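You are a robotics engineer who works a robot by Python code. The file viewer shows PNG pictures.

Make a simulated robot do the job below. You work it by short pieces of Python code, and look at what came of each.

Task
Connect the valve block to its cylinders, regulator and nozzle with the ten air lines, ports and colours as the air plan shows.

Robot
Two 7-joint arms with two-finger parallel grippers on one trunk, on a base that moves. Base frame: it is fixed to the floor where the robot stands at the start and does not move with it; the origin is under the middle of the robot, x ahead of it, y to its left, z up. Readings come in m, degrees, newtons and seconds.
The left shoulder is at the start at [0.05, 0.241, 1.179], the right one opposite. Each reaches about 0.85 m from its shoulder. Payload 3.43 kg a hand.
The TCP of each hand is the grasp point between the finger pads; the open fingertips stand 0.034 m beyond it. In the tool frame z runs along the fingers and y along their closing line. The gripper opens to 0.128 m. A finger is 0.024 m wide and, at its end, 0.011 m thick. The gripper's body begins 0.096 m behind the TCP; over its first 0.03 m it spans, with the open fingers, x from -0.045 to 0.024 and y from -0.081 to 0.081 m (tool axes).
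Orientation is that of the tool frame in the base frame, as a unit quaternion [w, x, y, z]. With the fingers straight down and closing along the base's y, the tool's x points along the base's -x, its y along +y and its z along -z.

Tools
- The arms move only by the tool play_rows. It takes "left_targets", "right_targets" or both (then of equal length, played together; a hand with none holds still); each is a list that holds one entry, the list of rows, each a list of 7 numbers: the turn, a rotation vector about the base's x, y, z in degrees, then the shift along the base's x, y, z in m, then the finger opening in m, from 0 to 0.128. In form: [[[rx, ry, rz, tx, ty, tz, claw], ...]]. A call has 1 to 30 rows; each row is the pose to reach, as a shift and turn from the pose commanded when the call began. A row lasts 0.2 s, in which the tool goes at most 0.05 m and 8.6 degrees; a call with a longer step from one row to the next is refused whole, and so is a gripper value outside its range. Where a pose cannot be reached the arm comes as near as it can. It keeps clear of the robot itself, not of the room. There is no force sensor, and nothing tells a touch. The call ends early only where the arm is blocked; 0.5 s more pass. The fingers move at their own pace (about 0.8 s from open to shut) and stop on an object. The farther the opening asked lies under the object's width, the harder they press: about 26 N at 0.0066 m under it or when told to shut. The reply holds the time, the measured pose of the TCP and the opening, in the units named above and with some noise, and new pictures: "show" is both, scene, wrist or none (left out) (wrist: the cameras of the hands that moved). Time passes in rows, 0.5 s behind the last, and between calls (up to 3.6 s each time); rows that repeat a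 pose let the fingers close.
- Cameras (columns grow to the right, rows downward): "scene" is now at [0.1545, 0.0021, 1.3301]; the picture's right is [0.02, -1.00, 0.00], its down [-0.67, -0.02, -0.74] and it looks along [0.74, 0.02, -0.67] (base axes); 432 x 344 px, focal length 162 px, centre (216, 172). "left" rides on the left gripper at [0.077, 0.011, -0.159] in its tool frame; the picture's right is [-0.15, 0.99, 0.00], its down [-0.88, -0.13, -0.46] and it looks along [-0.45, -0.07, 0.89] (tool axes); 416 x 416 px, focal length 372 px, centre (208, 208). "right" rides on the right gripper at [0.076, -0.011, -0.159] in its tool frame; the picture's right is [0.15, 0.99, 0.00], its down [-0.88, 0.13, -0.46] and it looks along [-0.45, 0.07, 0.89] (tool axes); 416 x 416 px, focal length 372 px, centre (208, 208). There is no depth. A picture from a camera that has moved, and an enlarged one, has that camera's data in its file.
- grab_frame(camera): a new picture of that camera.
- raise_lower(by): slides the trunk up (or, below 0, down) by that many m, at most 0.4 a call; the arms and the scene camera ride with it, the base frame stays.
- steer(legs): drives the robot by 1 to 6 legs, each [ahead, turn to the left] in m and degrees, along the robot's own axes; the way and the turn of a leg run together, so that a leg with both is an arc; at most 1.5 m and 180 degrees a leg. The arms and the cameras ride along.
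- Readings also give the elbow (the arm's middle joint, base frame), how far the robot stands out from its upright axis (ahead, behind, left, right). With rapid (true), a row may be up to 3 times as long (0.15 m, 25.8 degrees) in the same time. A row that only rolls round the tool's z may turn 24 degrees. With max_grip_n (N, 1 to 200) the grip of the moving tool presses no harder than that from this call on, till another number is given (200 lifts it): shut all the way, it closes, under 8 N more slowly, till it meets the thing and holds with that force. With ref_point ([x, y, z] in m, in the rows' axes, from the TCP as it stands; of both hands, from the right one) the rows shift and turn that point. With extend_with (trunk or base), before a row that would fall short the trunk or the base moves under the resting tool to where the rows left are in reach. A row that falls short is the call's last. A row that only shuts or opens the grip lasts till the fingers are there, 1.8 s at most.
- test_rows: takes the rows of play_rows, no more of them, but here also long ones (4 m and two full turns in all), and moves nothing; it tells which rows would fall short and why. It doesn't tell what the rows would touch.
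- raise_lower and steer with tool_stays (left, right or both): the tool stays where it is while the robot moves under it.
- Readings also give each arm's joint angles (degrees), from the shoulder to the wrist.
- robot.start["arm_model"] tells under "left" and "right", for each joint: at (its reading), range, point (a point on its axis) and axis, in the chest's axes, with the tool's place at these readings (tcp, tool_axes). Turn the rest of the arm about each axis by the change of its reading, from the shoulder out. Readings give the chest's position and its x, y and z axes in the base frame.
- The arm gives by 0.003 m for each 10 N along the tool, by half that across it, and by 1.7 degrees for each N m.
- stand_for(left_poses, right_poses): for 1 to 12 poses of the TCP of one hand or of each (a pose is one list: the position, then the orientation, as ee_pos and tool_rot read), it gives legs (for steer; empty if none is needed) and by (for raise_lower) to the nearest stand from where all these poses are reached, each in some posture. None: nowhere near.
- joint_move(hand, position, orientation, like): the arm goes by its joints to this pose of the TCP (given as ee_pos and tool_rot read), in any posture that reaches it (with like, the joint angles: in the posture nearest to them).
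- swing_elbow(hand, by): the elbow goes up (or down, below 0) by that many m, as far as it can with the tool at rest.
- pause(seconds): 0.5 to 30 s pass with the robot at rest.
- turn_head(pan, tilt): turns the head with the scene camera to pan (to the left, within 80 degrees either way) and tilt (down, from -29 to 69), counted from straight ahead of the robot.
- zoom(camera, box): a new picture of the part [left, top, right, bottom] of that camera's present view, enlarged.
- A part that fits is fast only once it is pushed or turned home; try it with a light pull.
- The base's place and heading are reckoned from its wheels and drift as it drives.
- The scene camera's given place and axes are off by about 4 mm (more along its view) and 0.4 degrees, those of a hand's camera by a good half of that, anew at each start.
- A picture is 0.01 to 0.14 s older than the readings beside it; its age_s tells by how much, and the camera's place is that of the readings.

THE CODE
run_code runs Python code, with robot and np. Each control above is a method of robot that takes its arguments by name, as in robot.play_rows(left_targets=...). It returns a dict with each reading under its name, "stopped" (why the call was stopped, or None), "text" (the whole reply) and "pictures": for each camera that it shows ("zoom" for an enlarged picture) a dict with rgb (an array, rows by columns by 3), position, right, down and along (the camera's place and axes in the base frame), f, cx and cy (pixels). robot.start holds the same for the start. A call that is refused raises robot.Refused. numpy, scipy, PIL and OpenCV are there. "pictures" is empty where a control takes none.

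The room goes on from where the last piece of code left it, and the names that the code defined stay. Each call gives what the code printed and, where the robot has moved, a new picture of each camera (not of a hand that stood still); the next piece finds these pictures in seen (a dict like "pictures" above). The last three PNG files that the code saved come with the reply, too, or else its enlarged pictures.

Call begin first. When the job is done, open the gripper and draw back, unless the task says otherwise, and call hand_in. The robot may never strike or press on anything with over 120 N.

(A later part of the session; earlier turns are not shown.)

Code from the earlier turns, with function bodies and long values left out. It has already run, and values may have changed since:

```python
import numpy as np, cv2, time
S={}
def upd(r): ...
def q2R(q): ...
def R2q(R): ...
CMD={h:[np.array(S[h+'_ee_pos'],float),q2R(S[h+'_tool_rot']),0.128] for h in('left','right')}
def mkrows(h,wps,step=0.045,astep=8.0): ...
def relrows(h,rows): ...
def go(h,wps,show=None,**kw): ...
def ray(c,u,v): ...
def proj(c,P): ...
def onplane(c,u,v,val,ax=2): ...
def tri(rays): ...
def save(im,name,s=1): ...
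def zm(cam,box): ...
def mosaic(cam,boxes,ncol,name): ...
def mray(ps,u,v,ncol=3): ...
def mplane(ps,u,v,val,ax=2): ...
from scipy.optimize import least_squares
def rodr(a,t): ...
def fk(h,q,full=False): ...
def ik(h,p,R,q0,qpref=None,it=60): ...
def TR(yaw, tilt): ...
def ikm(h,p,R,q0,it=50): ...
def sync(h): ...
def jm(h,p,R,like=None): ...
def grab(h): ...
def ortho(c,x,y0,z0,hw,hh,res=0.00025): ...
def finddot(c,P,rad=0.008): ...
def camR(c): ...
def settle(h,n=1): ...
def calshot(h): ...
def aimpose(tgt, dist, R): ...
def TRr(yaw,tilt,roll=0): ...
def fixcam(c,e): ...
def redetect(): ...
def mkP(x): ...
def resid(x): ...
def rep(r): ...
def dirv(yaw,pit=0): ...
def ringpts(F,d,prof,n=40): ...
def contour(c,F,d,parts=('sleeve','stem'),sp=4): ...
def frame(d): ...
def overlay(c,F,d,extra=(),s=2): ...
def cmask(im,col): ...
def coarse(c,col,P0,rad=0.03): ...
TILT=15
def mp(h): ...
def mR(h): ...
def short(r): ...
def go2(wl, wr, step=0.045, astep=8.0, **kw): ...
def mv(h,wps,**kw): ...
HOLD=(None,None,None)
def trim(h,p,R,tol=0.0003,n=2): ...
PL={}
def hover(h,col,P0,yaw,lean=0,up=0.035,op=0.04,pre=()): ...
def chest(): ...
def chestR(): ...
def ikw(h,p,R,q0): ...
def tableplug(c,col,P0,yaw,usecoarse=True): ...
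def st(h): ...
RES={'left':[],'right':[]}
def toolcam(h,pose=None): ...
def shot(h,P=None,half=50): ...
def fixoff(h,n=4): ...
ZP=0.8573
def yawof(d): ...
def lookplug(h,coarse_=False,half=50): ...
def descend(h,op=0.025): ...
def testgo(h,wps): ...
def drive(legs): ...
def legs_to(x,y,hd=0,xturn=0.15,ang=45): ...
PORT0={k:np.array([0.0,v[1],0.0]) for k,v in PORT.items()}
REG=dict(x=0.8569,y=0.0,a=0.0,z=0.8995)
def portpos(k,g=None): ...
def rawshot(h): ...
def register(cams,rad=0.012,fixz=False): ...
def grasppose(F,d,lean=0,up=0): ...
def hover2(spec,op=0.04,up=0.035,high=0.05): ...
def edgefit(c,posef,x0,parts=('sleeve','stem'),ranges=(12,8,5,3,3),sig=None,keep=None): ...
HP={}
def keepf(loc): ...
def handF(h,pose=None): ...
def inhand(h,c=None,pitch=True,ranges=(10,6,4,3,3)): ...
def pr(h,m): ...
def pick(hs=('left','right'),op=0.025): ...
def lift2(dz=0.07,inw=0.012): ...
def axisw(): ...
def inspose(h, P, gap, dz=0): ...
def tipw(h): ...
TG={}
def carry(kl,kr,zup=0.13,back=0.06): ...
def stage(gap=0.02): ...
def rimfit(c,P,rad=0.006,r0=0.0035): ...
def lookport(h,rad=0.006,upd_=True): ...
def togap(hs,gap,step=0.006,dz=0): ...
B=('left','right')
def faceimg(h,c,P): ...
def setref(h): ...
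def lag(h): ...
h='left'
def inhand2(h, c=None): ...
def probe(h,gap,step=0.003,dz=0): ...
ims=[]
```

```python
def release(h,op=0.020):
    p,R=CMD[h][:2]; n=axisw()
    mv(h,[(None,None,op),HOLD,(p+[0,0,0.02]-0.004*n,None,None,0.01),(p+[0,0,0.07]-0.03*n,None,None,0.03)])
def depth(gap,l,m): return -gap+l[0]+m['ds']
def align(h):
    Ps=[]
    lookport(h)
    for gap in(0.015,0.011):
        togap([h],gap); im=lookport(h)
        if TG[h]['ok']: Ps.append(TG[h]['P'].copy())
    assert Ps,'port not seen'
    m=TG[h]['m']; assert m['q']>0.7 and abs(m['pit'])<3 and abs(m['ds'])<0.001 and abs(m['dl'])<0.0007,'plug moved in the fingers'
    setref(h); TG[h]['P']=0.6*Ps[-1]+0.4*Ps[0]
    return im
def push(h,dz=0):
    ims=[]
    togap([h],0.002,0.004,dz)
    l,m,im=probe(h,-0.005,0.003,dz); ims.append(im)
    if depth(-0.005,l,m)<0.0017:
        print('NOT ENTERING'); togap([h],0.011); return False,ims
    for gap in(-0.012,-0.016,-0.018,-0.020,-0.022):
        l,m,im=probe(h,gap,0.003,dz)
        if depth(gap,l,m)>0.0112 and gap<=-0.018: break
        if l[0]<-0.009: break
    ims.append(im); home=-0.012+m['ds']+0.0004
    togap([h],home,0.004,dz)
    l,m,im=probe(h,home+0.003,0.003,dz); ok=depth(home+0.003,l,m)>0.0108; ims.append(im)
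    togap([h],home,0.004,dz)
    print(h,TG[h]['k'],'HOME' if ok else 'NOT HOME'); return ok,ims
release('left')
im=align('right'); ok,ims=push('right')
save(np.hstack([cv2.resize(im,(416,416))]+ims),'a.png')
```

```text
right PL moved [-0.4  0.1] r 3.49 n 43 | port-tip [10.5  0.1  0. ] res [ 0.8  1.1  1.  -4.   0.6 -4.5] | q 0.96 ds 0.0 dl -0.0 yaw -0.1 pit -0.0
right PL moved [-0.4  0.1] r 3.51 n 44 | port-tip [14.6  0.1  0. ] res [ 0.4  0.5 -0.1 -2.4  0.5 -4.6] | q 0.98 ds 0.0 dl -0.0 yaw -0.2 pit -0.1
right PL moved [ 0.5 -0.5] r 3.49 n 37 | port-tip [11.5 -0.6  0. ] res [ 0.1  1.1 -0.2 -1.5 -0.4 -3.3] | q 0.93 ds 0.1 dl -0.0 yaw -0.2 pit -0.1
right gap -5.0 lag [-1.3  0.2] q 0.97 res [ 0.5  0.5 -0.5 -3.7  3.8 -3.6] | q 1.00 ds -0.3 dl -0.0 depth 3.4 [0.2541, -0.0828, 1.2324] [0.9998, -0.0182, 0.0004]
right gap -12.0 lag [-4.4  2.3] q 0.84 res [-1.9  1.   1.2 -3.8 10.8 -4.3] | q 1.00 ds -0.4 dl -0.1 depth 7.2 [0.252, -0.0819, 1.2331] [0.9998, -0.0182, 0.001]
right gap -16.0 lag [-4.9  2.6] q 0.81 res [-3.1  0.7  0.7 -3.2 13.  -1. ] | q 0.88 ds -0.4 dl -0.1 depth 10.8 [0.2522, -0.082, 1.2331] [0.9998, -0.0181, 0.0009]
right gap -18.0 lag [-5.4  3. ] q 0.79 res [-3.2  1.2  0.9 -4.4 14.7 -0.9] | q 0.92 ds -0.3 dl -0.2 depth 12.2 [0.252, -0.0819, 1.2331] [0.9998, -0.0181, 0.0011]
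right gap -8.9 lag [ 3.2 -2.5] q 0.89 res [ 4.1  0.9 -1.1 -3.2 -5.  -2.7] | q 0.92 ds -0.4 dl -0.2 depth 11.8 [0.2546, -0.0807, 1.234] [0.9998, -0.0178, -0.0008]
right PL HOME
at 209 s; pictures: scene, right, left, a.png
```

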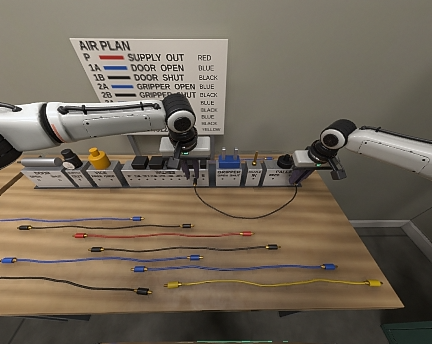

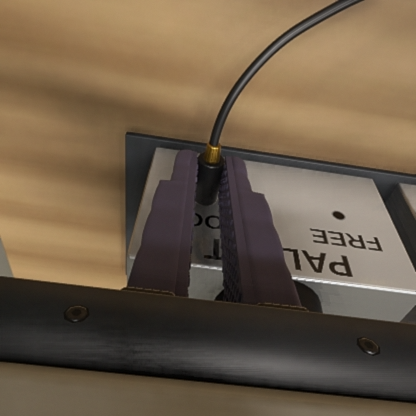

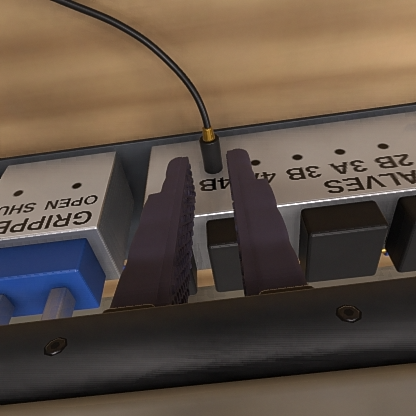

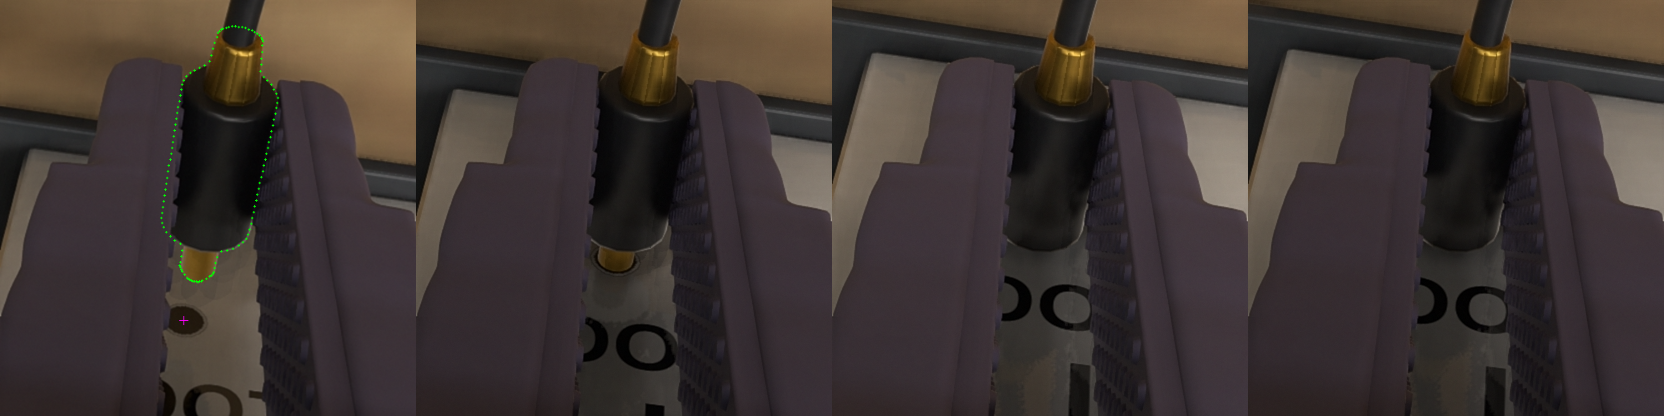

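```python
def travel():
    x0,y0,_=S['robot x, y, heading']
    go2([([x0+0.45,y0+0.27,1.06],TR(0,22),0.07)],[([x0+0.45,y0-0.27,1.06],TR(0,22),0.07)])
def survey(yl,yr,x=0.74,rad=0.014):
    go2([([x,yl,1.0],TR(0,22),0.1),HOLD],[([x,yr,1.0],TR(0,22),0.1),HOLD])
    RES['left']=[];RES['right']=[]
    for h in B: shot(h); fixoff(h)
    cs=[rawshot('left'),rawshot('right')]; register(cs,rad); return cs
release('right'); DONE=[('4B','PL')]
travel()
r=drive(legs_to(0.255,0.40))
cs=survey(0.58,0.2)
```

```text
base [0.2415, 0.3928, -0.9] None [array([-0.1,  1.1,  0.2]), array([1.2, 1.1, 0.7])] []
REG {'x': 0.8358, 'y': -0.0204, 'a': -0.0123, 'z': 0.8995} ['DO', 'DS', 'VF', 'P', '1A', '1B', '3A'] rms 0.23
at 227 s; pictures: scene, right, left
```

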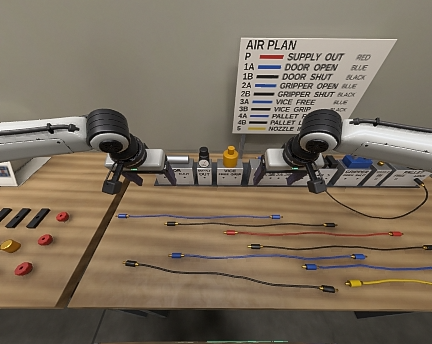

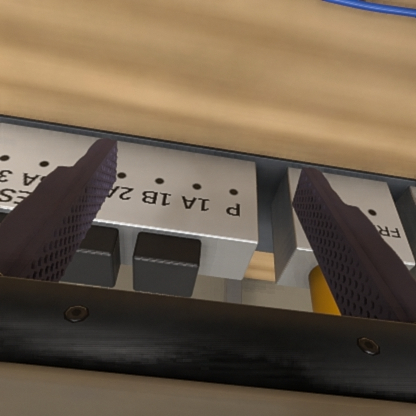

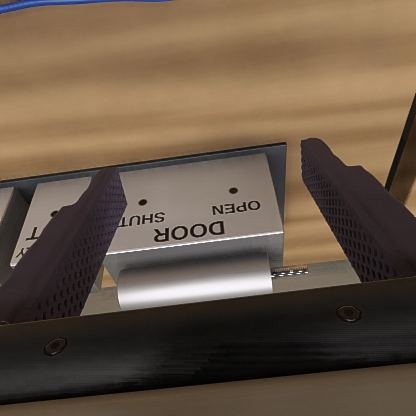

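```python
sc=seen['scene']
def sp(u,v): return onplane(seen['scene'],u,v,ZP)
a,b=sp(123,216),sp(277,217); print(a,b)
save(hover2({'left':('b',a,90,0),'right':('b',b,-90,0)},op=0.035),'a.png')
```

```text
[0.6961 0.7197 0.8573] [0.6868 0.1736 0.8573]
left [0.6957 0.7309 0.8573] 89.6 q 0.99 [87.5, 51.2, -101.7, 103.5, 76.2, -89.6, 144.5] [ 0.  -0.2  0.   7.7  0.2 -3.3]
right [0.6877 0.1625 0.8573] -90.8 q 0.98 [77.1, 35.1, -88.6, 101.0, 72.2, -99.7, 155.1] [ 1.5 -2.3 -0.5 -0.7 -1.9 -0. ]
at 230 s; pictures: scene, right, left, a.png
```

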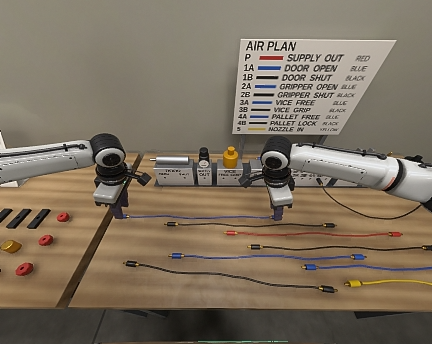

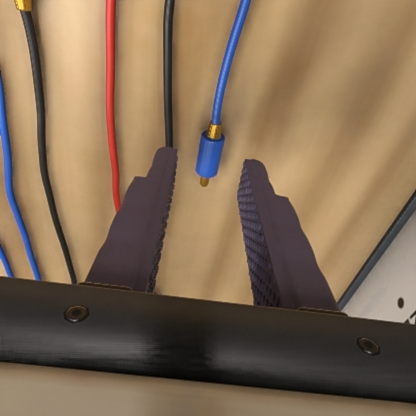

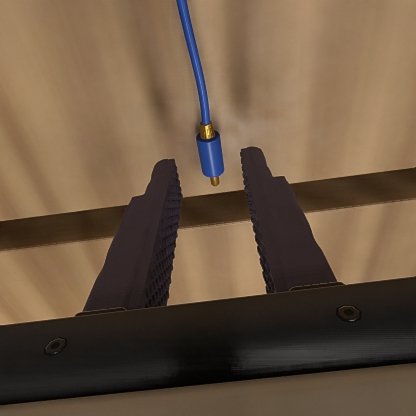

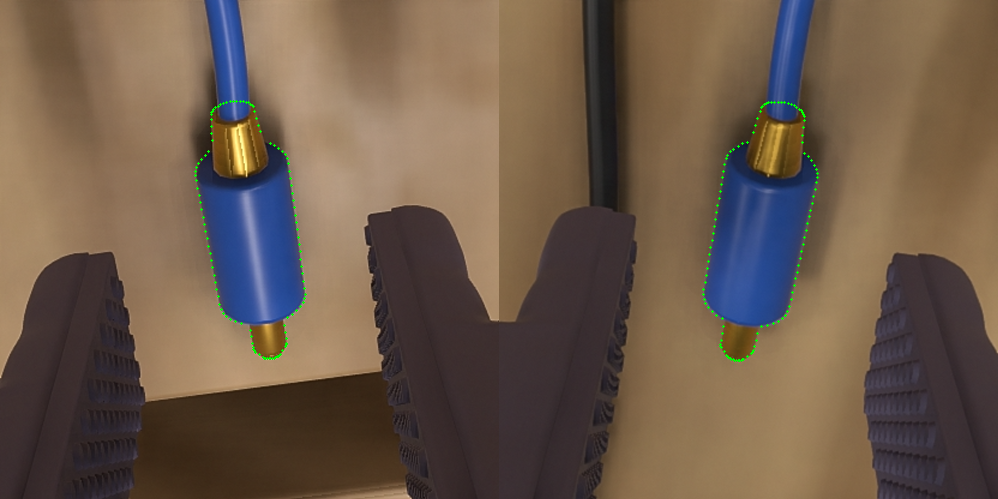

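```python
def descend(h,op=0.025):
    P=PL[h]
    for up in(0.016,0.005,0.0):
        p,R=grasppose(P['F'],P['d'],P['lean'],up)
        mv(h,[(p,R,op,0.012 if up else 0.004),HOLD]); c=shot(h,P['F']-0.012*P['d'],50)
        F,d,q=tableplug(c,P['col'],P['F']-0.0135*P['d'],yawof(P['d']),False)
        if q>0.6: P['F'],P['d']=F,d
        else: print('weak fit',q)
        if up==0.016:
            e=fixoff(h,2); P['F']=P['F']+[e[0],e[1],0]
    print(h,'F in tool',np.round(R.inv().apply(P['F']-p)*1000,1),'q',round(q,2),'res',np.round(RES[h][-1]*1000,1))
    return overlay(c,P['F'],P['d'],s=1.2)
def pick(hs=('left','right'),op=0.023):
    ims=[descend(h,op) for h in hs]
    if len(hs)==2: go2([(None,None,0.0),HOLD],[(None,None,0.0),HOLD])
    else: mv(hs[0],[(None,None,0.0),HOLD])
    print('width',[S[h+'_gripper_width'] for h in hs]); ims=[]
    for h in hs:
        assert 0.012<S[h+'_gripper_width']<0.016
        p,R=CMD[h][:2]; F=R.inv().apply(PL[h]['F']-p); F[1]=0
        HP[h]=dict(F=F,d=TR(0,TILT).inv().apply([1,0,0]))
        m=inhand(h,pitch=False); pr(h,m); HP[h].update(F=m['F'],d=m['d'],zoff=np.mean(RES[h][-4:],0)[2]); ims.append(m['im'])
    return ims
def align(h):
    Ps=[]; RES[h]=[]
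    lookport(h); fixoff(h,1) if abs(RES[h][-1][2])>0.0015 else None
    for gap in(0.015,0.011):
        togap([h],gap); im=lookport(h)
        if TG[h]['ok']: Ps.append(TG[h]['P'].copy())
    assert Ps,'port not seen'
    m=TG[h]['m']; assert m['q']>0.7 and abs(m['pit'])<3 and abs(m['ds'])<0.001 and abs(m['dl'])<0.0007,'plug moved in the fingers'
    setref(h); TG[h]['P']=0.6*Ps[-1]+0.4*Ps[0]
    TG[h]['dz']=float(np.clip(0.7*(HP[h].get('zoff',0)-np.mean(RES[h][:3],0)[2]),-0.0008,0.0008)); print('dz',round(TG[h]['dz']*1000,2))
    return cv2.resize(im,(416,416))
ims=pick(); ims+=lift2(); save(np.hstack(ims),'a.png')
carry('DO','1A'); stage()
save(np.hstack([lookport(h) for h in B]),'b.png')
```

```text
left F in tool [-13.9   0.4  34.2] q 0.84 res [-0.1  1.9  2.4 -2.6  0.3 -4.6]
right F in tool [-15.9  -0.1  34.8] q 0.92 res [-0.3  0.   0.1  2.1  0.6 -0.4]
width [0.0137, 0.0135]
left in hand F [-14.1  -0.   34.3] d [-0.966 -0.008  0.259] q 1.00 ds 0.2 dl -0.1 yaw 0.5 pit 0.0
right in hand F [-16.3   0.3  34.9] d [-0.966  0.006  0.259] q 0.98 ds 0.4 dl -0.3 yaw -0.3 pit 0.0
left in hand F [-14.1   0.   34.3] d [-0.965 -0.008  0.261] q 0.98 ds 0.1 dl -0.0 yaw -0.0 pit 0.1
right in hand F [-16.4   0.3  34.9] d [-0.965  0.006  0.261] q 1.00 ds 0.1 dl 0.0 yaw -0.0 pit 0.1
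left DO moved [ 0.9 -1.4] r 3.53 n 48 | port-tip [20.9 -1.6  0. ] res [-0.5  0.9  0.  -8.9  0.9  3.4] | q 0.95 ds 0.1 dl -0.1 yaw -0.5 pit 0.8
right 1A moved [-1.3 -0.2] r 3.53 n 37 | port-tip [18.7 -0.4  0. ] res [ 0.1 -0.4  0.3  1.  -5.8  0.3] | q 0.98 ds 0.1 dl -0.0 yaw 0.2 pit 0.8
at 243 s; pictures: scene, right, left, a.png, b.png
```

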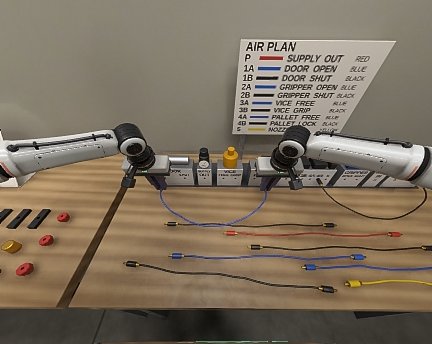

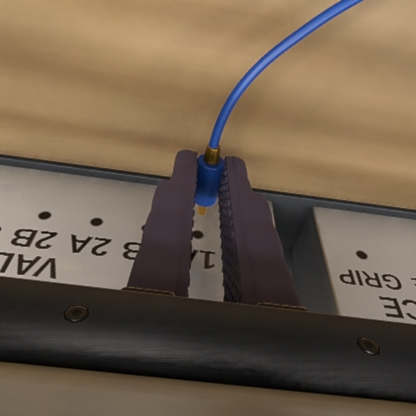

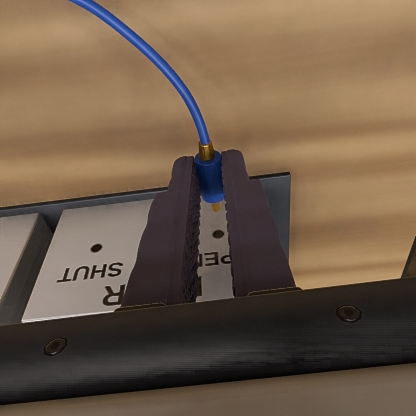

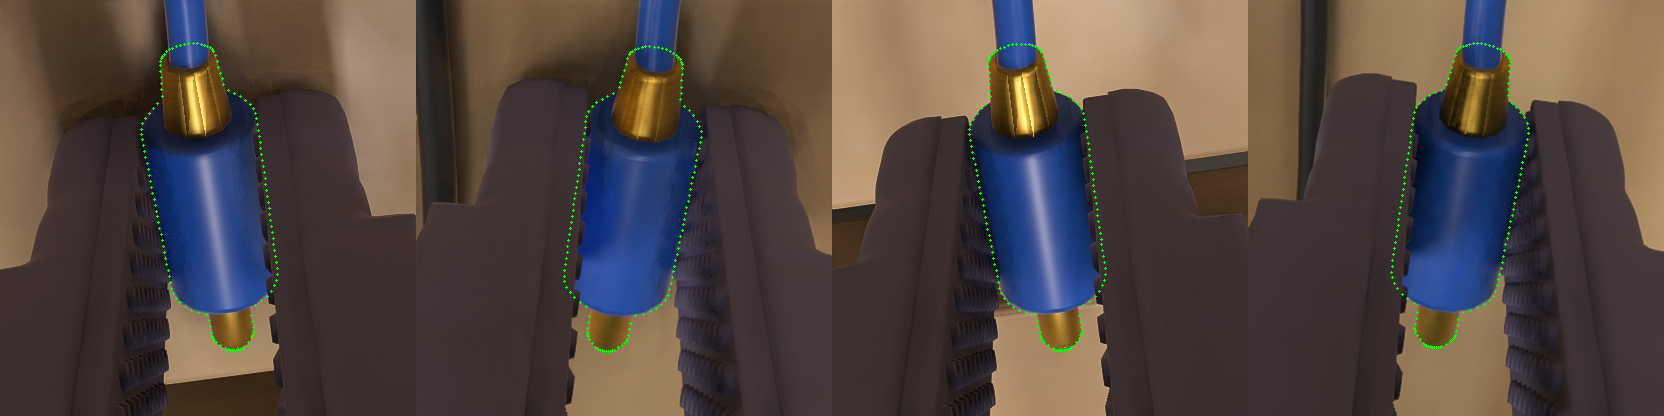

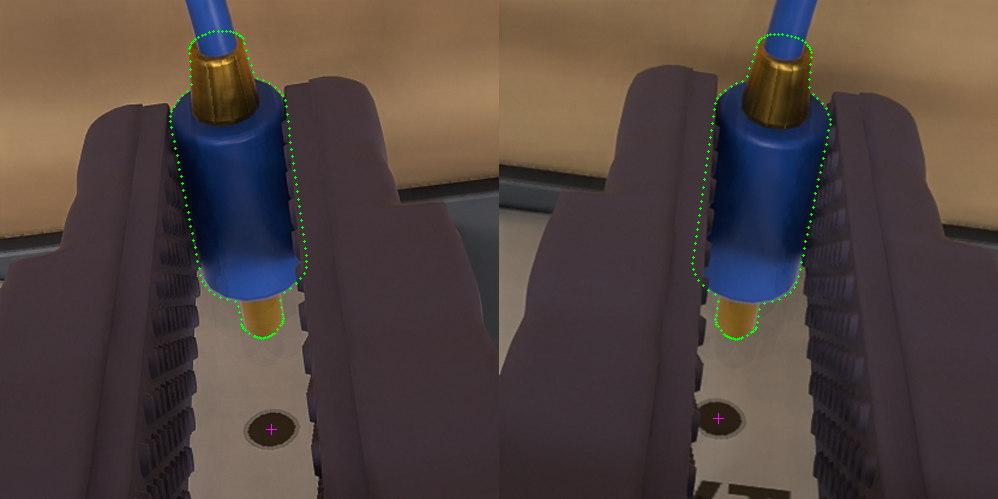

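```python
def insert(h):
    im=align(h); ok,ims=push(h,TG[h]['dz'])
    ims=[im]+ims; ims+= [np.zeros_like(im)]*(4-len(ims))
    if ok: release(h)
    return ok,np.hstack(ims)
def insertboth(order=B):
    out=[]
    for h in order:
        ok,im=insert(h); out.append(im)
        if not ok: break
    save(np.vstack(out),'a.png',0.8)
    if ok: DONE.append((TG['left']['k'],TG['right']['k']))
    return ok
insertboth()
```

```text
left DO moved [ 0. -0.] r 3.55 n 47 | port-tip [20.9 -1.6  0. ] res [-0.5  0.9  0.  -8.9  0.9  3.4] | q 0.91 ds 0.1 dl -0.0 yaw -0.4 pit 0.8
left DO moved [-0.5  0.1] r 3.54 n 48 | port-tip [14.5 -0.   0. ] res [ 0.1  0.2  0.7 -7.9  1.   3.3] | q 1.00 ds 0.1 dl -0.1 yaw -0.7 pit 0.6
left DO moved [0.2 0.2] r 3.52 n 48 | port-tip [11.2  0.1  0. ] res [ 0.1  0.8  0.6 -7.7  1.7  4.1] | q 0.91 ds 0.1 dl -0.1 yaw -0.7 pit 0.8
dz 0.55
left gap -5.0 lag [-1.6 -1. ] q 0.97 res [-1.2  0.7  0.9 -6.1  5.5  3.9] | q 1.00 ds 0.0 dl 0.0 depth 3.5 [0.2422, 0.3937, 1.2314] [0.9999, -0.0112, 0.0004]
left gap -12.0 lag [-4.4 -2.7] q 0.87 res [-2.6  0.4  2.7 -4.4 15.1  3.5] | q 0.96 ds -0.0 dl 0.0 depth 7.6 [0.242, 0.3935, 1.2314] [0.9999, -0.0112, 0.0012]
left gap -16.0 lag [-4.2 -2.6] q 0.88 res [-3.5  1.   2.2 -5.9 13.9  1.7] | q 1.00 ds -0.2 dl -0.1 depth 11.6 [0.2423, 0.3934, 1.2314] [0.9999, -0.0114, 0.001]
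left gap -18.0 lag [-6.  -3.7] q 0.79 res [-4.   0.1  2.8 -5.3 16.5  3. ] | q 1.00 ds -0.2 dl -0.2 depth 11.8 [0.2419, 0.3936, 1.2314] [0.9999, -0.0111, 0.0014]
left gap -8.8 lag [3.3 1.6] q 0.90 res [ 1.9  1.3  0.9 -6.4 -1.7  3.7] | q 1.00 ds -0.2 dl -0.1 depth 11.9 [0.2433, 0.3936, 1.2322] [0.9999, -0.0115, -0.0006]
left DO HOME
right 1A moved [-0.1  0.2] r 3.51 n 38 | port-tip [18.6 -0.2  0. ] res [ 0.1  0.1  0.4  1.  -5.5 -0. ] | q 1.00 ds 0.1 dl -0.0 yaw 0.1 pit 0.7
right 1A moved [-0.  -0.9] r 3.51 n 33 | port-tip [15.  -1.1  0. ] res [-0.3  0.2  0.6  0.6 -5.7 -0.3] | q 0.94 ds 0.2 dl 0.0 yaw 0.2 pit 0.7
right 1A moved [-0.1  0.3] r 3.50 n 41 | port-tip [10.9  0.2  0. ] res [ 0.8 -0.6  0.2  0.4 -5.2 -3. ] | q 0.98 ds 0.2 dl 0.0 yaw 0.3 pit 0.6
dz -0.16
right gap -5.0 lag [-2.5 -0.3] q 0.62 res [-1.4  0.4  0.   0.6 -3.2 -0.5] | q 1.00 ds 0.2 dl 0.1 depth 2.6 [0.2428, 0.3949, 1.2315] [0.9999, -0.0114, 0.0001]
right gap -12.0 lag [-5.1 -2. ] q 0.70 res [-3.7  0.5  0.9 -1.1  3.5 -1.2] | q 1.00 ds 0.1 dl 0.0 depth 7.0 [0.242, 0.3942, 1.2328] [0.9999, -0.0114, 0.0008]
right gap -16.0 lag [-5.2 -2. ] q 0.69 res [-3.5  0.8  0.7  0.1  7.  -3.1] | q 0.96 ds -0.1 dl 0.1 depth 10.8 [0.242, 0.3942, 1.2328] [0.9999, -0.0113, 0.0008]
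right gap -18.0 lag [-5.4 -2.2] q 0.66 res [-2.7  0.6  0.9 -0.8  7.8 -1.5] | q 1.00 ds -0.1 dl 0.1 depth 12.5 [0.2419, 0.3942, 1.2328] [0.9999, -0.0113, 0.001]
right gap -8.7 lag [3.4 2.5] q 0.69 res [  3.4   0.1  -1.2   1.3 -10.9   1.3] | q 0.96 ds -0.1 dl 0.1 depth 11.9 [0.2436, 0.3931, 1.2317] [0.9999, -0.0111, -0.0014]
right 1A HOME
at 261 s; pictures: scene, right, left, a.png
```

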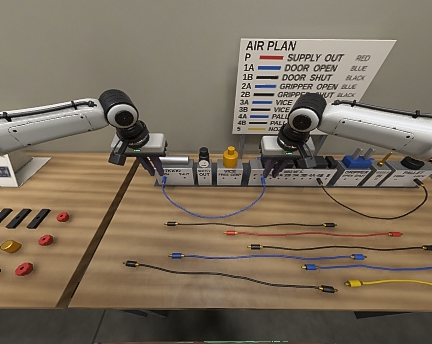

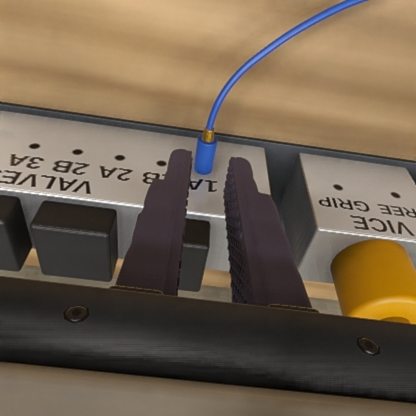

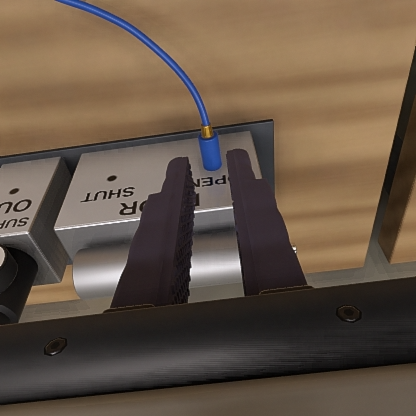

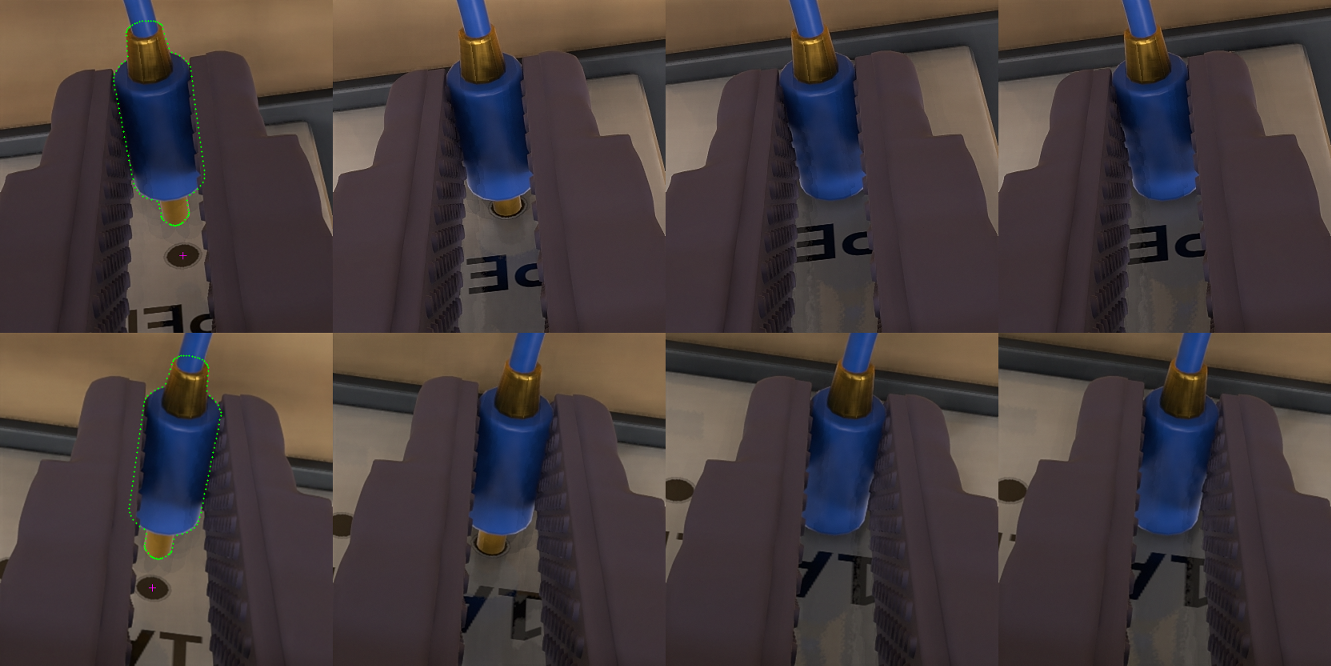

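```python
LN={'k2':[sp(172,224),sp(330,225)],'r':[sp(231,233),sp(396,233)],'b2':[sp(177,255),sp(359,257)],'k4':[sp(131,263),sp(327,289)]}
for k,v in LN.items(): print(k,v)
Q0=[85,45,-100,95,78,-88,100]
def marg(h,p,R,bx,by,bz=1.228):
    q,e,mg=ikm(h,np.array(p)-[bx,by,bz],R,Q0,it=30)
    return round(mg) if e<1e-3 else -99
def feas(ends,ports,bx,by):
    out=[]
    if ends:
        for h,P,yaw in zip(B,ends,(90,-90)):
            d=dirv(np.radians(yaw)); p,R=grasppose(np.array(P)+0.0135*d,d); out.append(min(marg(h,p,R,bx,by),marg(h,p+[0,0,0.09],R,bx,by)))
    if ports:
        for h,k in zip(B,ports):
            p,R=inspose(h,portpos(k),-0.02); out.append(min(marg(h,p,R,bx,by),marg(h,p+[-0.08,0,0.13],R,bx,by)))
    return out
for n,pp in [('k2',('DS','1B')),('r',('SUP','P')),('b2',('VF','3A')),('k4',('VG','3B'))]:
    for bx,by in[(0.2415,0.393),(0.2415,0.3),(0.2415,0.2),(0.12,0.393),(0.12,0.25)]:
        print(n,bx,by,feas(LN[n],pp,bx,by))
```

```text
k2 [array([0.6648, 0.5406, 0.8573]), array([ 0.6559, -0.0001,  0.8573])]
r [array([0.6311, 0.3404, 0.8573]), array([ 0.6257, -0.2034,  0.8573])]
b2 [array([0.5649, 0.5075, 0.8573]), array([ 0.554 , -0.0349,  0.8573])]
k4 [array([0.5444, 0.6376, 0.8573]), array([0.477 , 0.099 , 0.8573])]
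k2 0.2415 0.393 [5, 20, 32, 30]
k2 0.2415 0.3 [14, 21, 31, 31]
k2 0.2415 0.2 [20, 8, 30, 32]
k2 0.12 0.393 [22, 24, -99, 32]
k2 0.12 0.25 [23, 23, 26, -99]
r 0.2415 0.393 [-99, 26, 32, 31]
r 0.2415 0.3 [-99, 22, 32, 32]
r 0.2415 0.2 [-99, 19, 31, 23]
r 0.12 0.393 [1, 28, -99, 27]
r 0.12 0.25 [19, 24, 25, -99]
b2 0.2415 0.393 [-99, 13, 21, 30]
b2 0.2415 0.3 [-99, 8, 32, 30]
b2 0.2415 0.2 [10, -99, 31, 31]
b2 0.12 0.393 [7, 21, -99, 29]
b2 0.12 0.25 [19, 21, -99, 31]
k4 0.2415 0.393 [-99, -99, 11, 30]
k4 0.2415 0.3 [6, -99, 30, 30]
k4 0.2415 0.2 [12, -99, 32, 31]
k4 0.12 0.393 [15, 13, -99, 24]
k4 0.12 0.25 [20, -99, -99, 32]
at 261 s; pictures: none, as the robot has not moved
```

```python
for n,pp in [('k2',('DS','1B')),('r',('SUP','P')),('b2',('VF','3A')),('k4',('VG','3B'))]:
    print(n,[(bx,feas(LN[n],pp,bx,0.26)) for bx in(0.0,0.06,0.12,0.17,0.22)])
```

```text
k2 [(0.0, [-99, -99, -99, -99]), (0.06, [23, 23, -99, -99]), (0.12, [23, 23, 26, -99]), (0.17, [23, 23, 32, 32]), (0.22, [22, 19, 31, 32])]
r [(0.0, [-99, 21, -99, -99]), (0.06, [20, 26, -99, -99]), (0.12, [19, 24, 23, -99]), (0.17, [9, 22, 32, 22]), (0.22, [0, 21, 32, 31])]
b2 [(0.0, [23, 23, -99, -99]), (0.06, [23, 23, -99, -99]), (0.12, [18, 21, -99, 32]), (0.17, [11, 17, 32, 32]), (0.22, [3, 10, 32, 31])]
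k4 [(0.0, [24, 16, -99, -99]), (0.06, [22, 5, -99, -99]), (0.12, [20, -99, -99, 32]), (0.17, [18, -99, 25, 32]), (0.22, [12, -99, 32, 31])]
at 261 s; pictures: none, as the robot has not moved
```

```python
def register(cams,rad=0.012,ang=True):
    # coarse search over shifts first, so that the 32 mm pitch of the valve ports cannot mislead
    skip={k for d in DONE for k in d}; best=None; g0=dict(REG)
    for dx,dy in[(0,0),(0,0.014),(0,-0.014),(-0.012,0),(0.012,0),(-0.012,-0.014),(-0.012,0.014),(0.012,0.014),(0.012,-0.014)]:
        g=dict(g0); g['x']+=dx; g['y']+=dy
        for it in range(2):
            obs=[(c,k,f[0]) for c in cams for k in PORT0 if k not in skip for f in [finddot(c,portpos(k,g),rad)] if f is not None]
            if not obs: break
            x0=np.array([g['x'],g['y'],g['a']])
            def f(x):
                gg=dict(x=x[0],y=x[1],a=x[2],z=0.8995)
                return np.r_[np.concatenate([proj(c,portpos(k,gg))-uv for c,k,uv in obs]),(x[2]-g0['a'])/(0.02 if ang else 0.002)]
            s=least_squares(f,x0,x_scale=0.001,loss='soft_l1'); g.update(x=s.x[0],y=s.x[1],a=s.x[2])
        if not obs: continue
        inl=int((np.linalg.norm(s.fun[:-1].reshape(-1,2),axis=1)<2.5).sum()); score=inl-0.5*(len(obs)-inl)-np.hypot(g['x']-g0['x'],g['y']-g0['y'])*30
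        if best is None or score>best[0]+0.01: best=(score,g,[k for _,k,_ in obs],np.sqrt(np.mean(s.fun**2)))
        if inl==len(obs) and inl>=3 and any(len(k)>1 and not k[0].isdigit() for _,k,_ in obs): break
    assert best,'no ports seen'
    REG.update(best[1]); print('REG',{k:round(float(v),4) for k,v in REG.items()},best[2],'rms %.2f'%best[3])
travel()
r=drive(legs_to(0.195,0.26))
cs=survey(0.42,0.08,0.72)
```

```text
base [0.1984, 0.2593, -0.1] None [array([-3.9,  3.5,  1.4]), array([-3.1,  5.6,  1.3])] []
REG {'x': 0.8338, 'y': -0.0183, 'a': -0.0123, 'z': 0.8995} ['SUP', 'VF', 'P', '1B', '2A', '2B', '3A', '3B'] rms 0.56
at 272 s; pictures: scene, right, left
```

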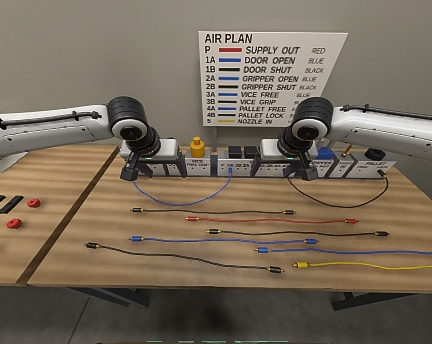

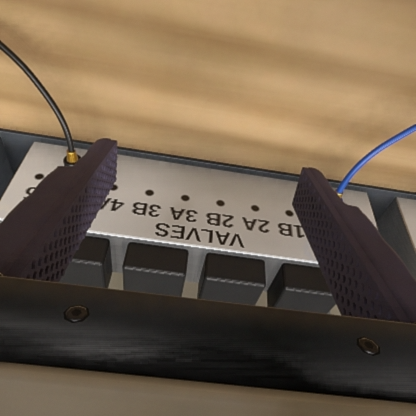

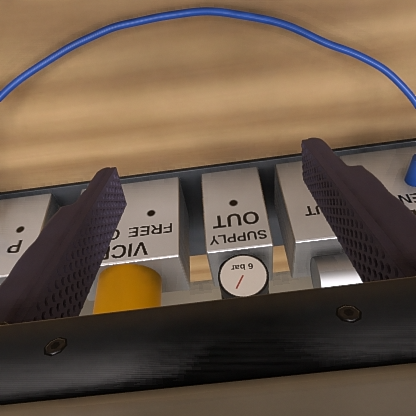

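```python
def prepick(a,b,yl=90,yr=-90,z=0.99):
    W=[]
    for P,yaw in((a,yl),(b,yr)):
        d=dirv(np.radians(yaw)); p,R=grasppose(np.array([P[0],P[1],ZP])+0.0135*d,d,0,0.09); p[2]=max(p[2],z); W.append([(p,R,0.035)])
    go2(*W)
def fetch(col,a,b,yl=90,yr=-90,op=0.023):
    prepick(a,b,yl,yr)
    im=hover2({'left':(col,a,yl,0),'right':(col,b,yr,0)},op=0.03,high=0.025)
    for h,P in zip(B,(a,b)):
        if PL[h]['q']<0.75 or np.linalg.norm((PL[h]['F']-0.0135*PL[h]['d']-P)[:2])>0.025:
            save(im,'a.png'); raise RuntimeError('plug not found well')
    ims=pick(op=op); ims=ims+lift2(); save(np.hstack(ims),'a.png',0.8)
a,b=sp(137,210),sp(289,212); print(a,b)
fetch('k',a,b)
carry('DS','1B'); stage()
save(np.hstack([lookport(h) for h in B]),'b.png',0.8)
```

```text
[0.664  0.5461 0.8573] [0.6543 0.0035 0.8573]
left [0.6629 0.5564 0.8573] 89.3 q 0.99 [81.8, 43.6, -93.2, 99.0, 74.5, -94.6, 146.5] [ 0.1  0.3  1.9 -4.4 -2.6 -1.7]
right [ 0.6556 -0.0154  0.8573] -91.0 q 0.98 [79.8, 40.6, -91.3, 100.3, 73.3, -96.4, 149.9] [-1.4 -1.  -2.6  1.3 -2.2  2.9]
left F in tool [-14.9  -0.4  34.5] q 0.99 res [ 0.6  0.9 -0.2 -1.6 -0.9  2.6]
right F in tool [-15.4  -0.7  34.6] q 0.83 res [ 0.3  1.2  1.  -0.  -3.4  2.5]
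width [0.0136, 0.0135]
left in hand F [-15.9   0.1  34.8] d [-0.966  0.001  0.259] q 0.86 ds 1.0 dl -0.0 yaw -0.1 pit 0.0
right in hand F [-15.6   0.3  34.7] d [-0.966  0.     0.259] q 0.97 ds 0.2 dl -0.3 yaw -0.0 pit 0.0
left in hand F [-15.7   0.1  34.3] d [-0.973  0.006  0.232] q 1.00 ds -0.3 dl 0.1 yaw -0.3 pit -1.6
right in hand F [-15.7   0.3  34.7] d [-0.966  0.001  0.259] q 1.00 ds 0.0 dl 0.0 yaw -0.0 pit 0.0
left DS moved [1.2 0.4] r 3.54 n 41 | port-tip [21.2  0.2  0. ] res [ 0.4 -0.1 -1.1 -1.3 -0.9 -5.2] | q 0.95 ds -0.3 dl 0.0 yaw -0.5 pit -1.0
right 1B moved [-1.8 -1. ] r 3.54 n 33 | port-tip [18.2 -1.3  0. ] res [-0.4  1.3  0.2  5.2 -0.9  5.2] | q 0.98 ds 0.1 dl -0.0 yaw 0.2 pit 0.6
at 290 s; pictures: scene, right, left, a.png, b.png
```

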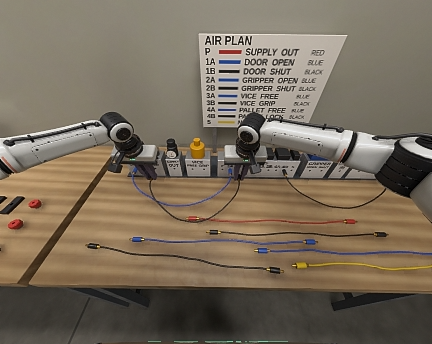

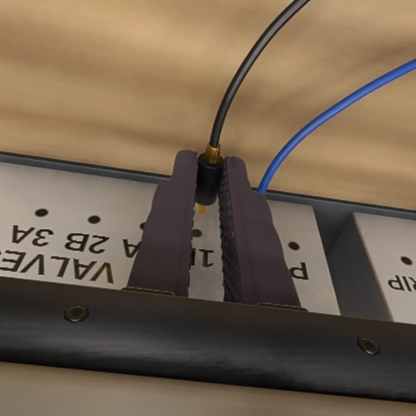

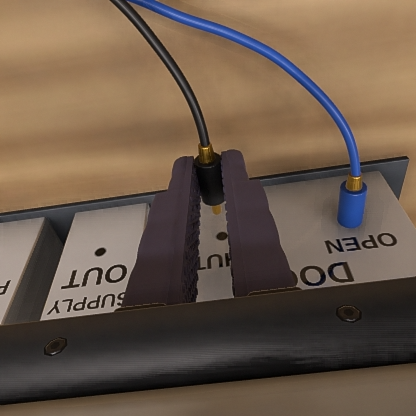

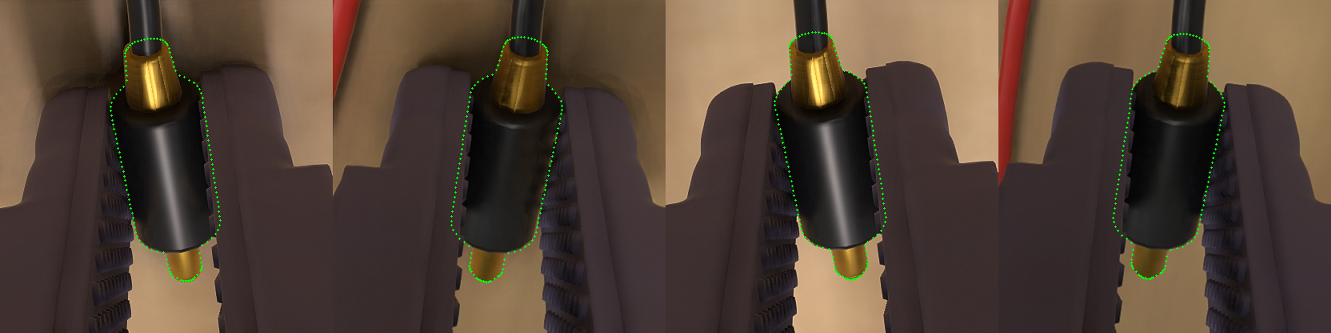

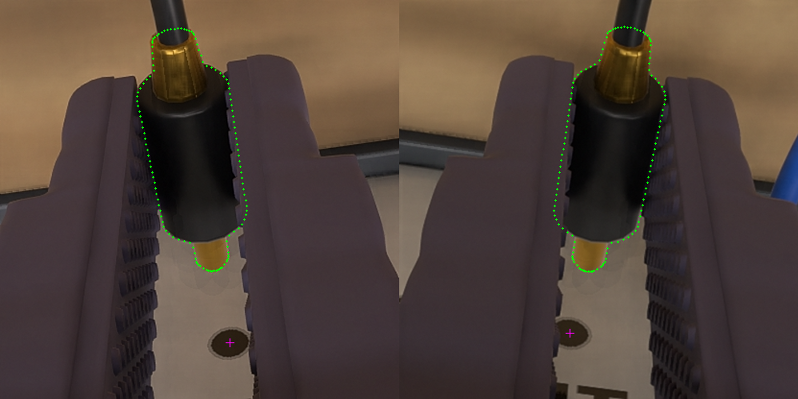

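```python
insertboth()
```

```text
left DS moved [0. 0.] r 3.56 n 41 | port-tip [21.3  0.2  0. ] res [ 0.4 -0.1 -1.1 -1.3 -0.9 -5.2] | q 0.98 ds -0.3 dl 0.1 yaw -0.4 pit -1.1
left DS moved [-1.1  0. ] r 3.57 n 48 | port-tip [13.9 -0.2  0. ] res [ 1.1  0.8 -0.6 -1.   0.7 -1.4] | q 0.95 ds -0.4 dl 0.0 yaw -0.5 pit -1.1
left DS moved [-0.1  0.6] r 3.55 n 44 | port-tip [10.9  0.4  0. ] res [ 0.8  0.   0.   0.1  0.2 -6.7] | q 0.96 ds -0.3 dl 0.0 yaw -0.5 pit -0.9
dz 0.16
left gap -5.0 lag [-2.   0.2] q 0.72 res [-0.5 -0.  -0.4  0.6  4.6 -1.7] | q 1.00 ds -0.4 dl 0.1 depth 2.6 [0.195, 0.2647, 1.2236] [1.0, -0.0041, 0.0003]
left gap -12.0 lag [-4.6 -2.1] q 0.60 res [-1.9 -0.2  0.2 -0.3 11.3 -3.2] | q 1.00 ds -0.6 dl 0.1 depth 6.8 [0.1945, 0.2632, 1.2234] [1.0, -0.0041, 0.001]
left gap -16.0 lag [-4.8 -2.3] q 0.59 res [-2.6  0.4  0.   0.4 10.8 -3.7] | q 0.96 ds -0.5 dl 0.1 depth 10.7 [0.1947, 0.2633, 1.2234] [1.0, -0.0042, 0.0009]
left gap -18.0 lag [-5.6 -2.7] q 0.57 res [-3.5 -0.   0.2  2.1 12.8 -3.4] | q 0.96 ds -0.4 dl 0.1 depth 12.0 [0.1944, 0.2632, 1.2234] [1.0, -0.0042, 0.0012]
left gap -9.0 lag [3.  2.5] q 0.54 res [ 3.4  0.1 -1.7 -1.6 -7.  -6.5] | q 0.92 ds -0.4 dl 0.1 depth 11.6 [0.1966, 0.2646, 1.2229] [1.0, -0.0044, -0.0012]
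left DS HOME
right 1B moved [-1.8  0.3] r 3.52 n 33 | port-tip [16.4 -1.   0. ] res [0.7 0.2 1.4 2.2 1.  5. ] | q 0.98 ds 0.1 dl -0.0 yaw 0.2 pit 0.5
right 1B moved [0.6 0.1] r 3.49 n 36 | port-tip [15.6 -0.1  0. ] res [ 2.   0.   0.6  5.5 -0.6  6.3] | q 0.98 ds 0.1 dl -0.0 yaw 0.2 pit 0.5
right 1B moved [ 0.4 -0.4] r 3.47 n 36 | port-tip [11.4 -0.5  0. ] res [ 1.   0.5  0.5  4.5 -0.9  5.4] | q 0.94 ds 0.1 dl 0.0 yaw 0.2 pit 0.7
dz -0.25
right gap -5.0 lag [-1.2 -0.5] q 0.89 res [0.9 0.2 1.5 4.8 5.5 6.5] | q 0.88 ds -0.4 dl -0.0 depth 3.4 [0.1959, 0.2642, 1.2256] [1.0, -0.0043, 0.0001]
right gap -12.0 lag [-3.8 -2.2] q 0.74 res [-1.6  0.6  1.6  2.  14.5  6.5] | q 0.96 ds -0.4 dl -0.0 depth 7.7 [0.1941, 0.264, 1.2265] [1.0, -0.0043, 0.0008]
right gap -16.0 lag [-4.2 -2.4] q 0.75 res [-2.8  0.3  2.   1.1 11.6  4.9] | q 0.96 ds -0.5 dl -0.1 depth 11.3 [0.1942, 0.2639, 1.2265] [1.0, -0.0042, 0.0008]
right gap -18.0 lag [-4.6 -2.7] q 0.73 res [-3.1  0.9  1.5  2.6 15.4  4.7] | q 0.96 ds -0.5 dl -0.1 depth 12.9 [0.1941, 0.2639, 1.2265] [1.0, -0.0042, 0.0008]
right gap -9.1 lag [3.4 1.7] q 0.70 res [ 2.8 -0.2 -0.2  4.2 -7.1  6.9] | q 0.96 ds -0.5 dl -0.1 depth 12.0 [0.1974, 0.2639, 1.2259] [1.0, -0.0041, -0.0014]
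right 1B HOME
at 309 s; pictures: scene, right, left, a.png
```

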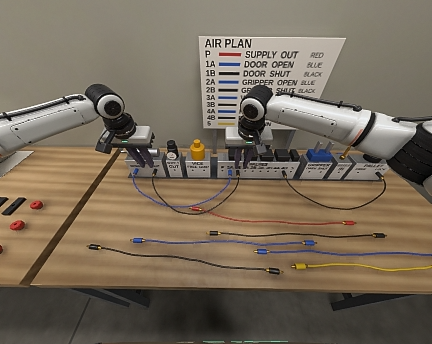

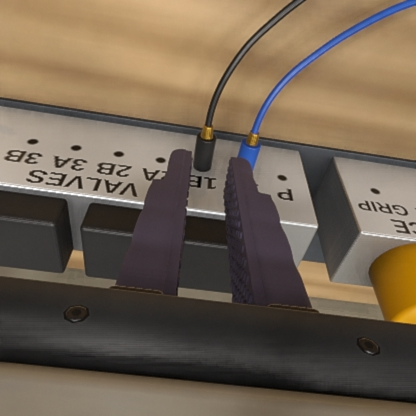

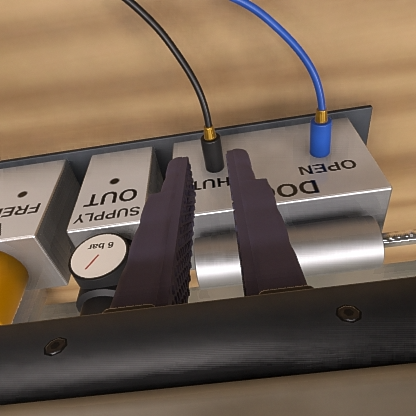

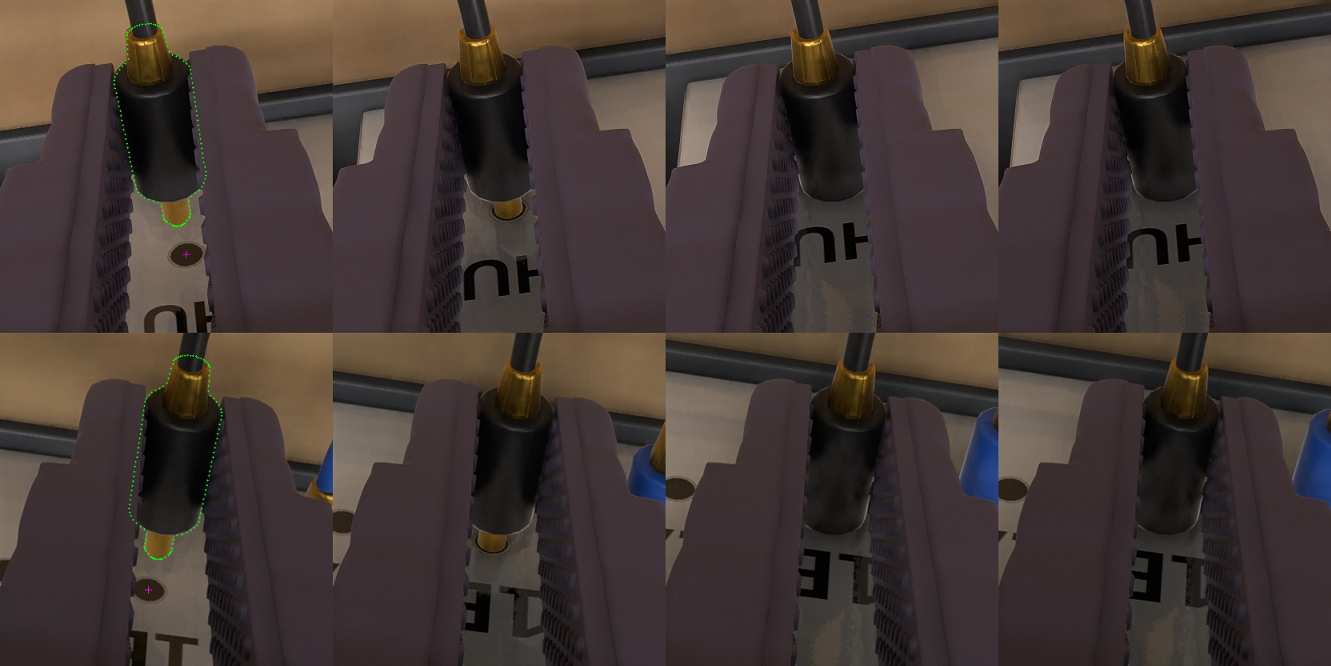

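```python
a,b=sp(196,209),sp(349,222); print(a,b)
travel(); r=drive([[-0.07,0]])
go2([([a[0]-0.01,a[1]-0.03,0.97],TR(70,10),0.09),HOLD],[HOLD,HOLD])
RES['left']=[]; c=shot('left'); fixoff('left'); c=shot('left',a,110); save(c['rgb'],'a.png',2)
z=zm('scene',[140,170,260,265]); save(z['rgb'],'b.png',2)
```

```text
[0.6753 0.3365 0.8573] [ 0.6219 -0.198   0.8573]
base [0.1267, 0.2648, -0.2] None [array([-3.5,  3.7,  0.2]), array([-2.8,  3.6,  2.6])] []
at 316 s; pictures: scene, right, left, a.png, b.png
```

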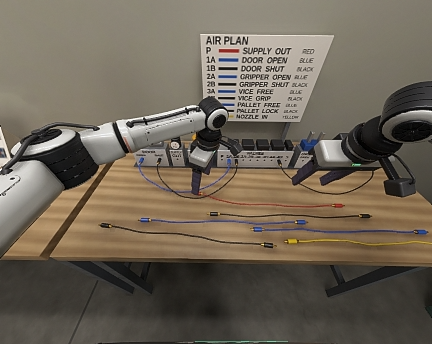

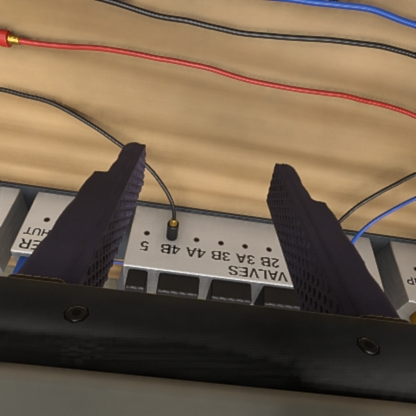

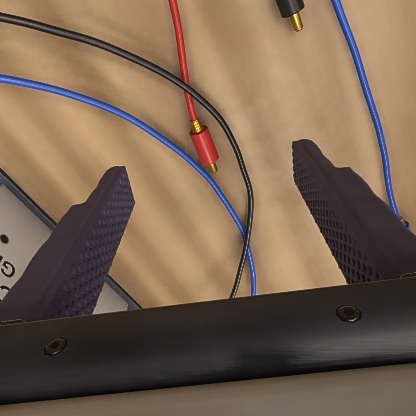

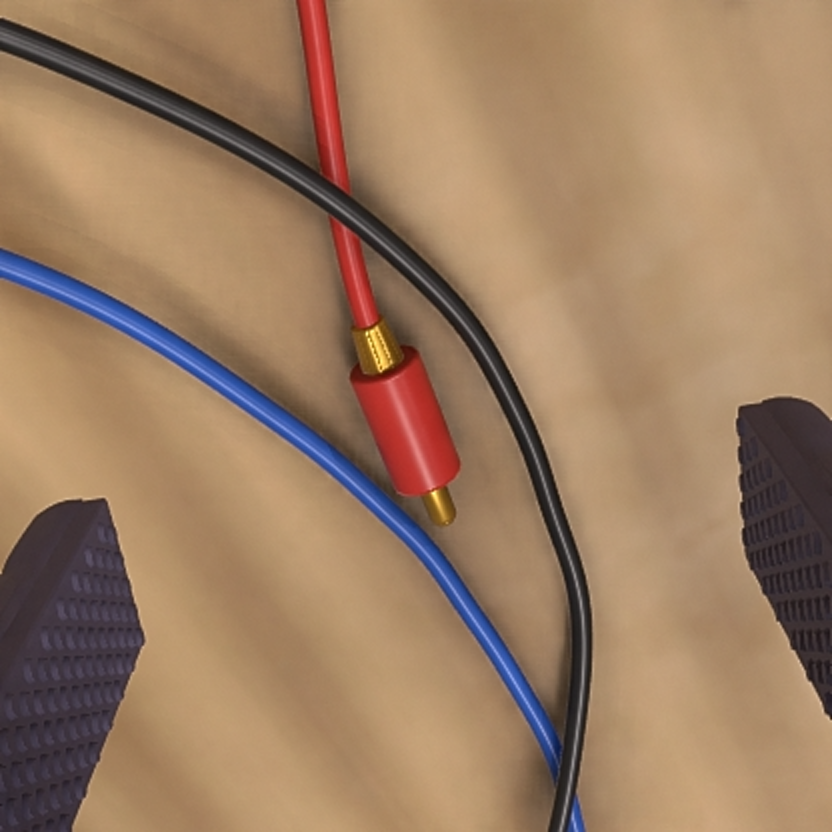

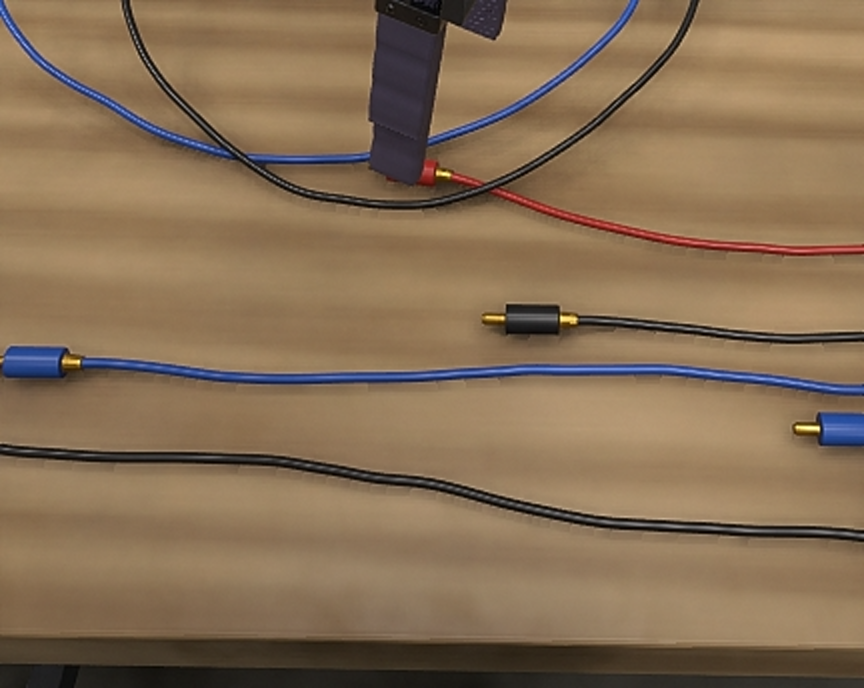

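```python
for by in(0.16,0.18,0.2):
    print(by,feas([np.array([0.64,0.245,ZP]),np.array([0.622,-0.295,ZP])],None,0.12,by),feas(None,('SUP','P'),0.25,by),feas(None,('VF','3A'),0.25,by),marg('right',*grasppose(np.array([0.585,-0.52,ZP]),dirv(-np.pi/2)),0.13,by))
travel(); r=drive(legs_to(0.13,0.17))
```

```text
0.16 [21, 24] [30, 15] [31, 32] 42
0.18 [20, 24] [30, 19] [31, 31] 43
0.2 [21, 25] [30, 23] [31, 31] 44
base [0.124, 0.1759, 0.2] None [array([ 3.4, -3.4,  0.6]), array([1.8, 1.2, 5.4])] []
at 324 s; pictures: scene, right, left
```

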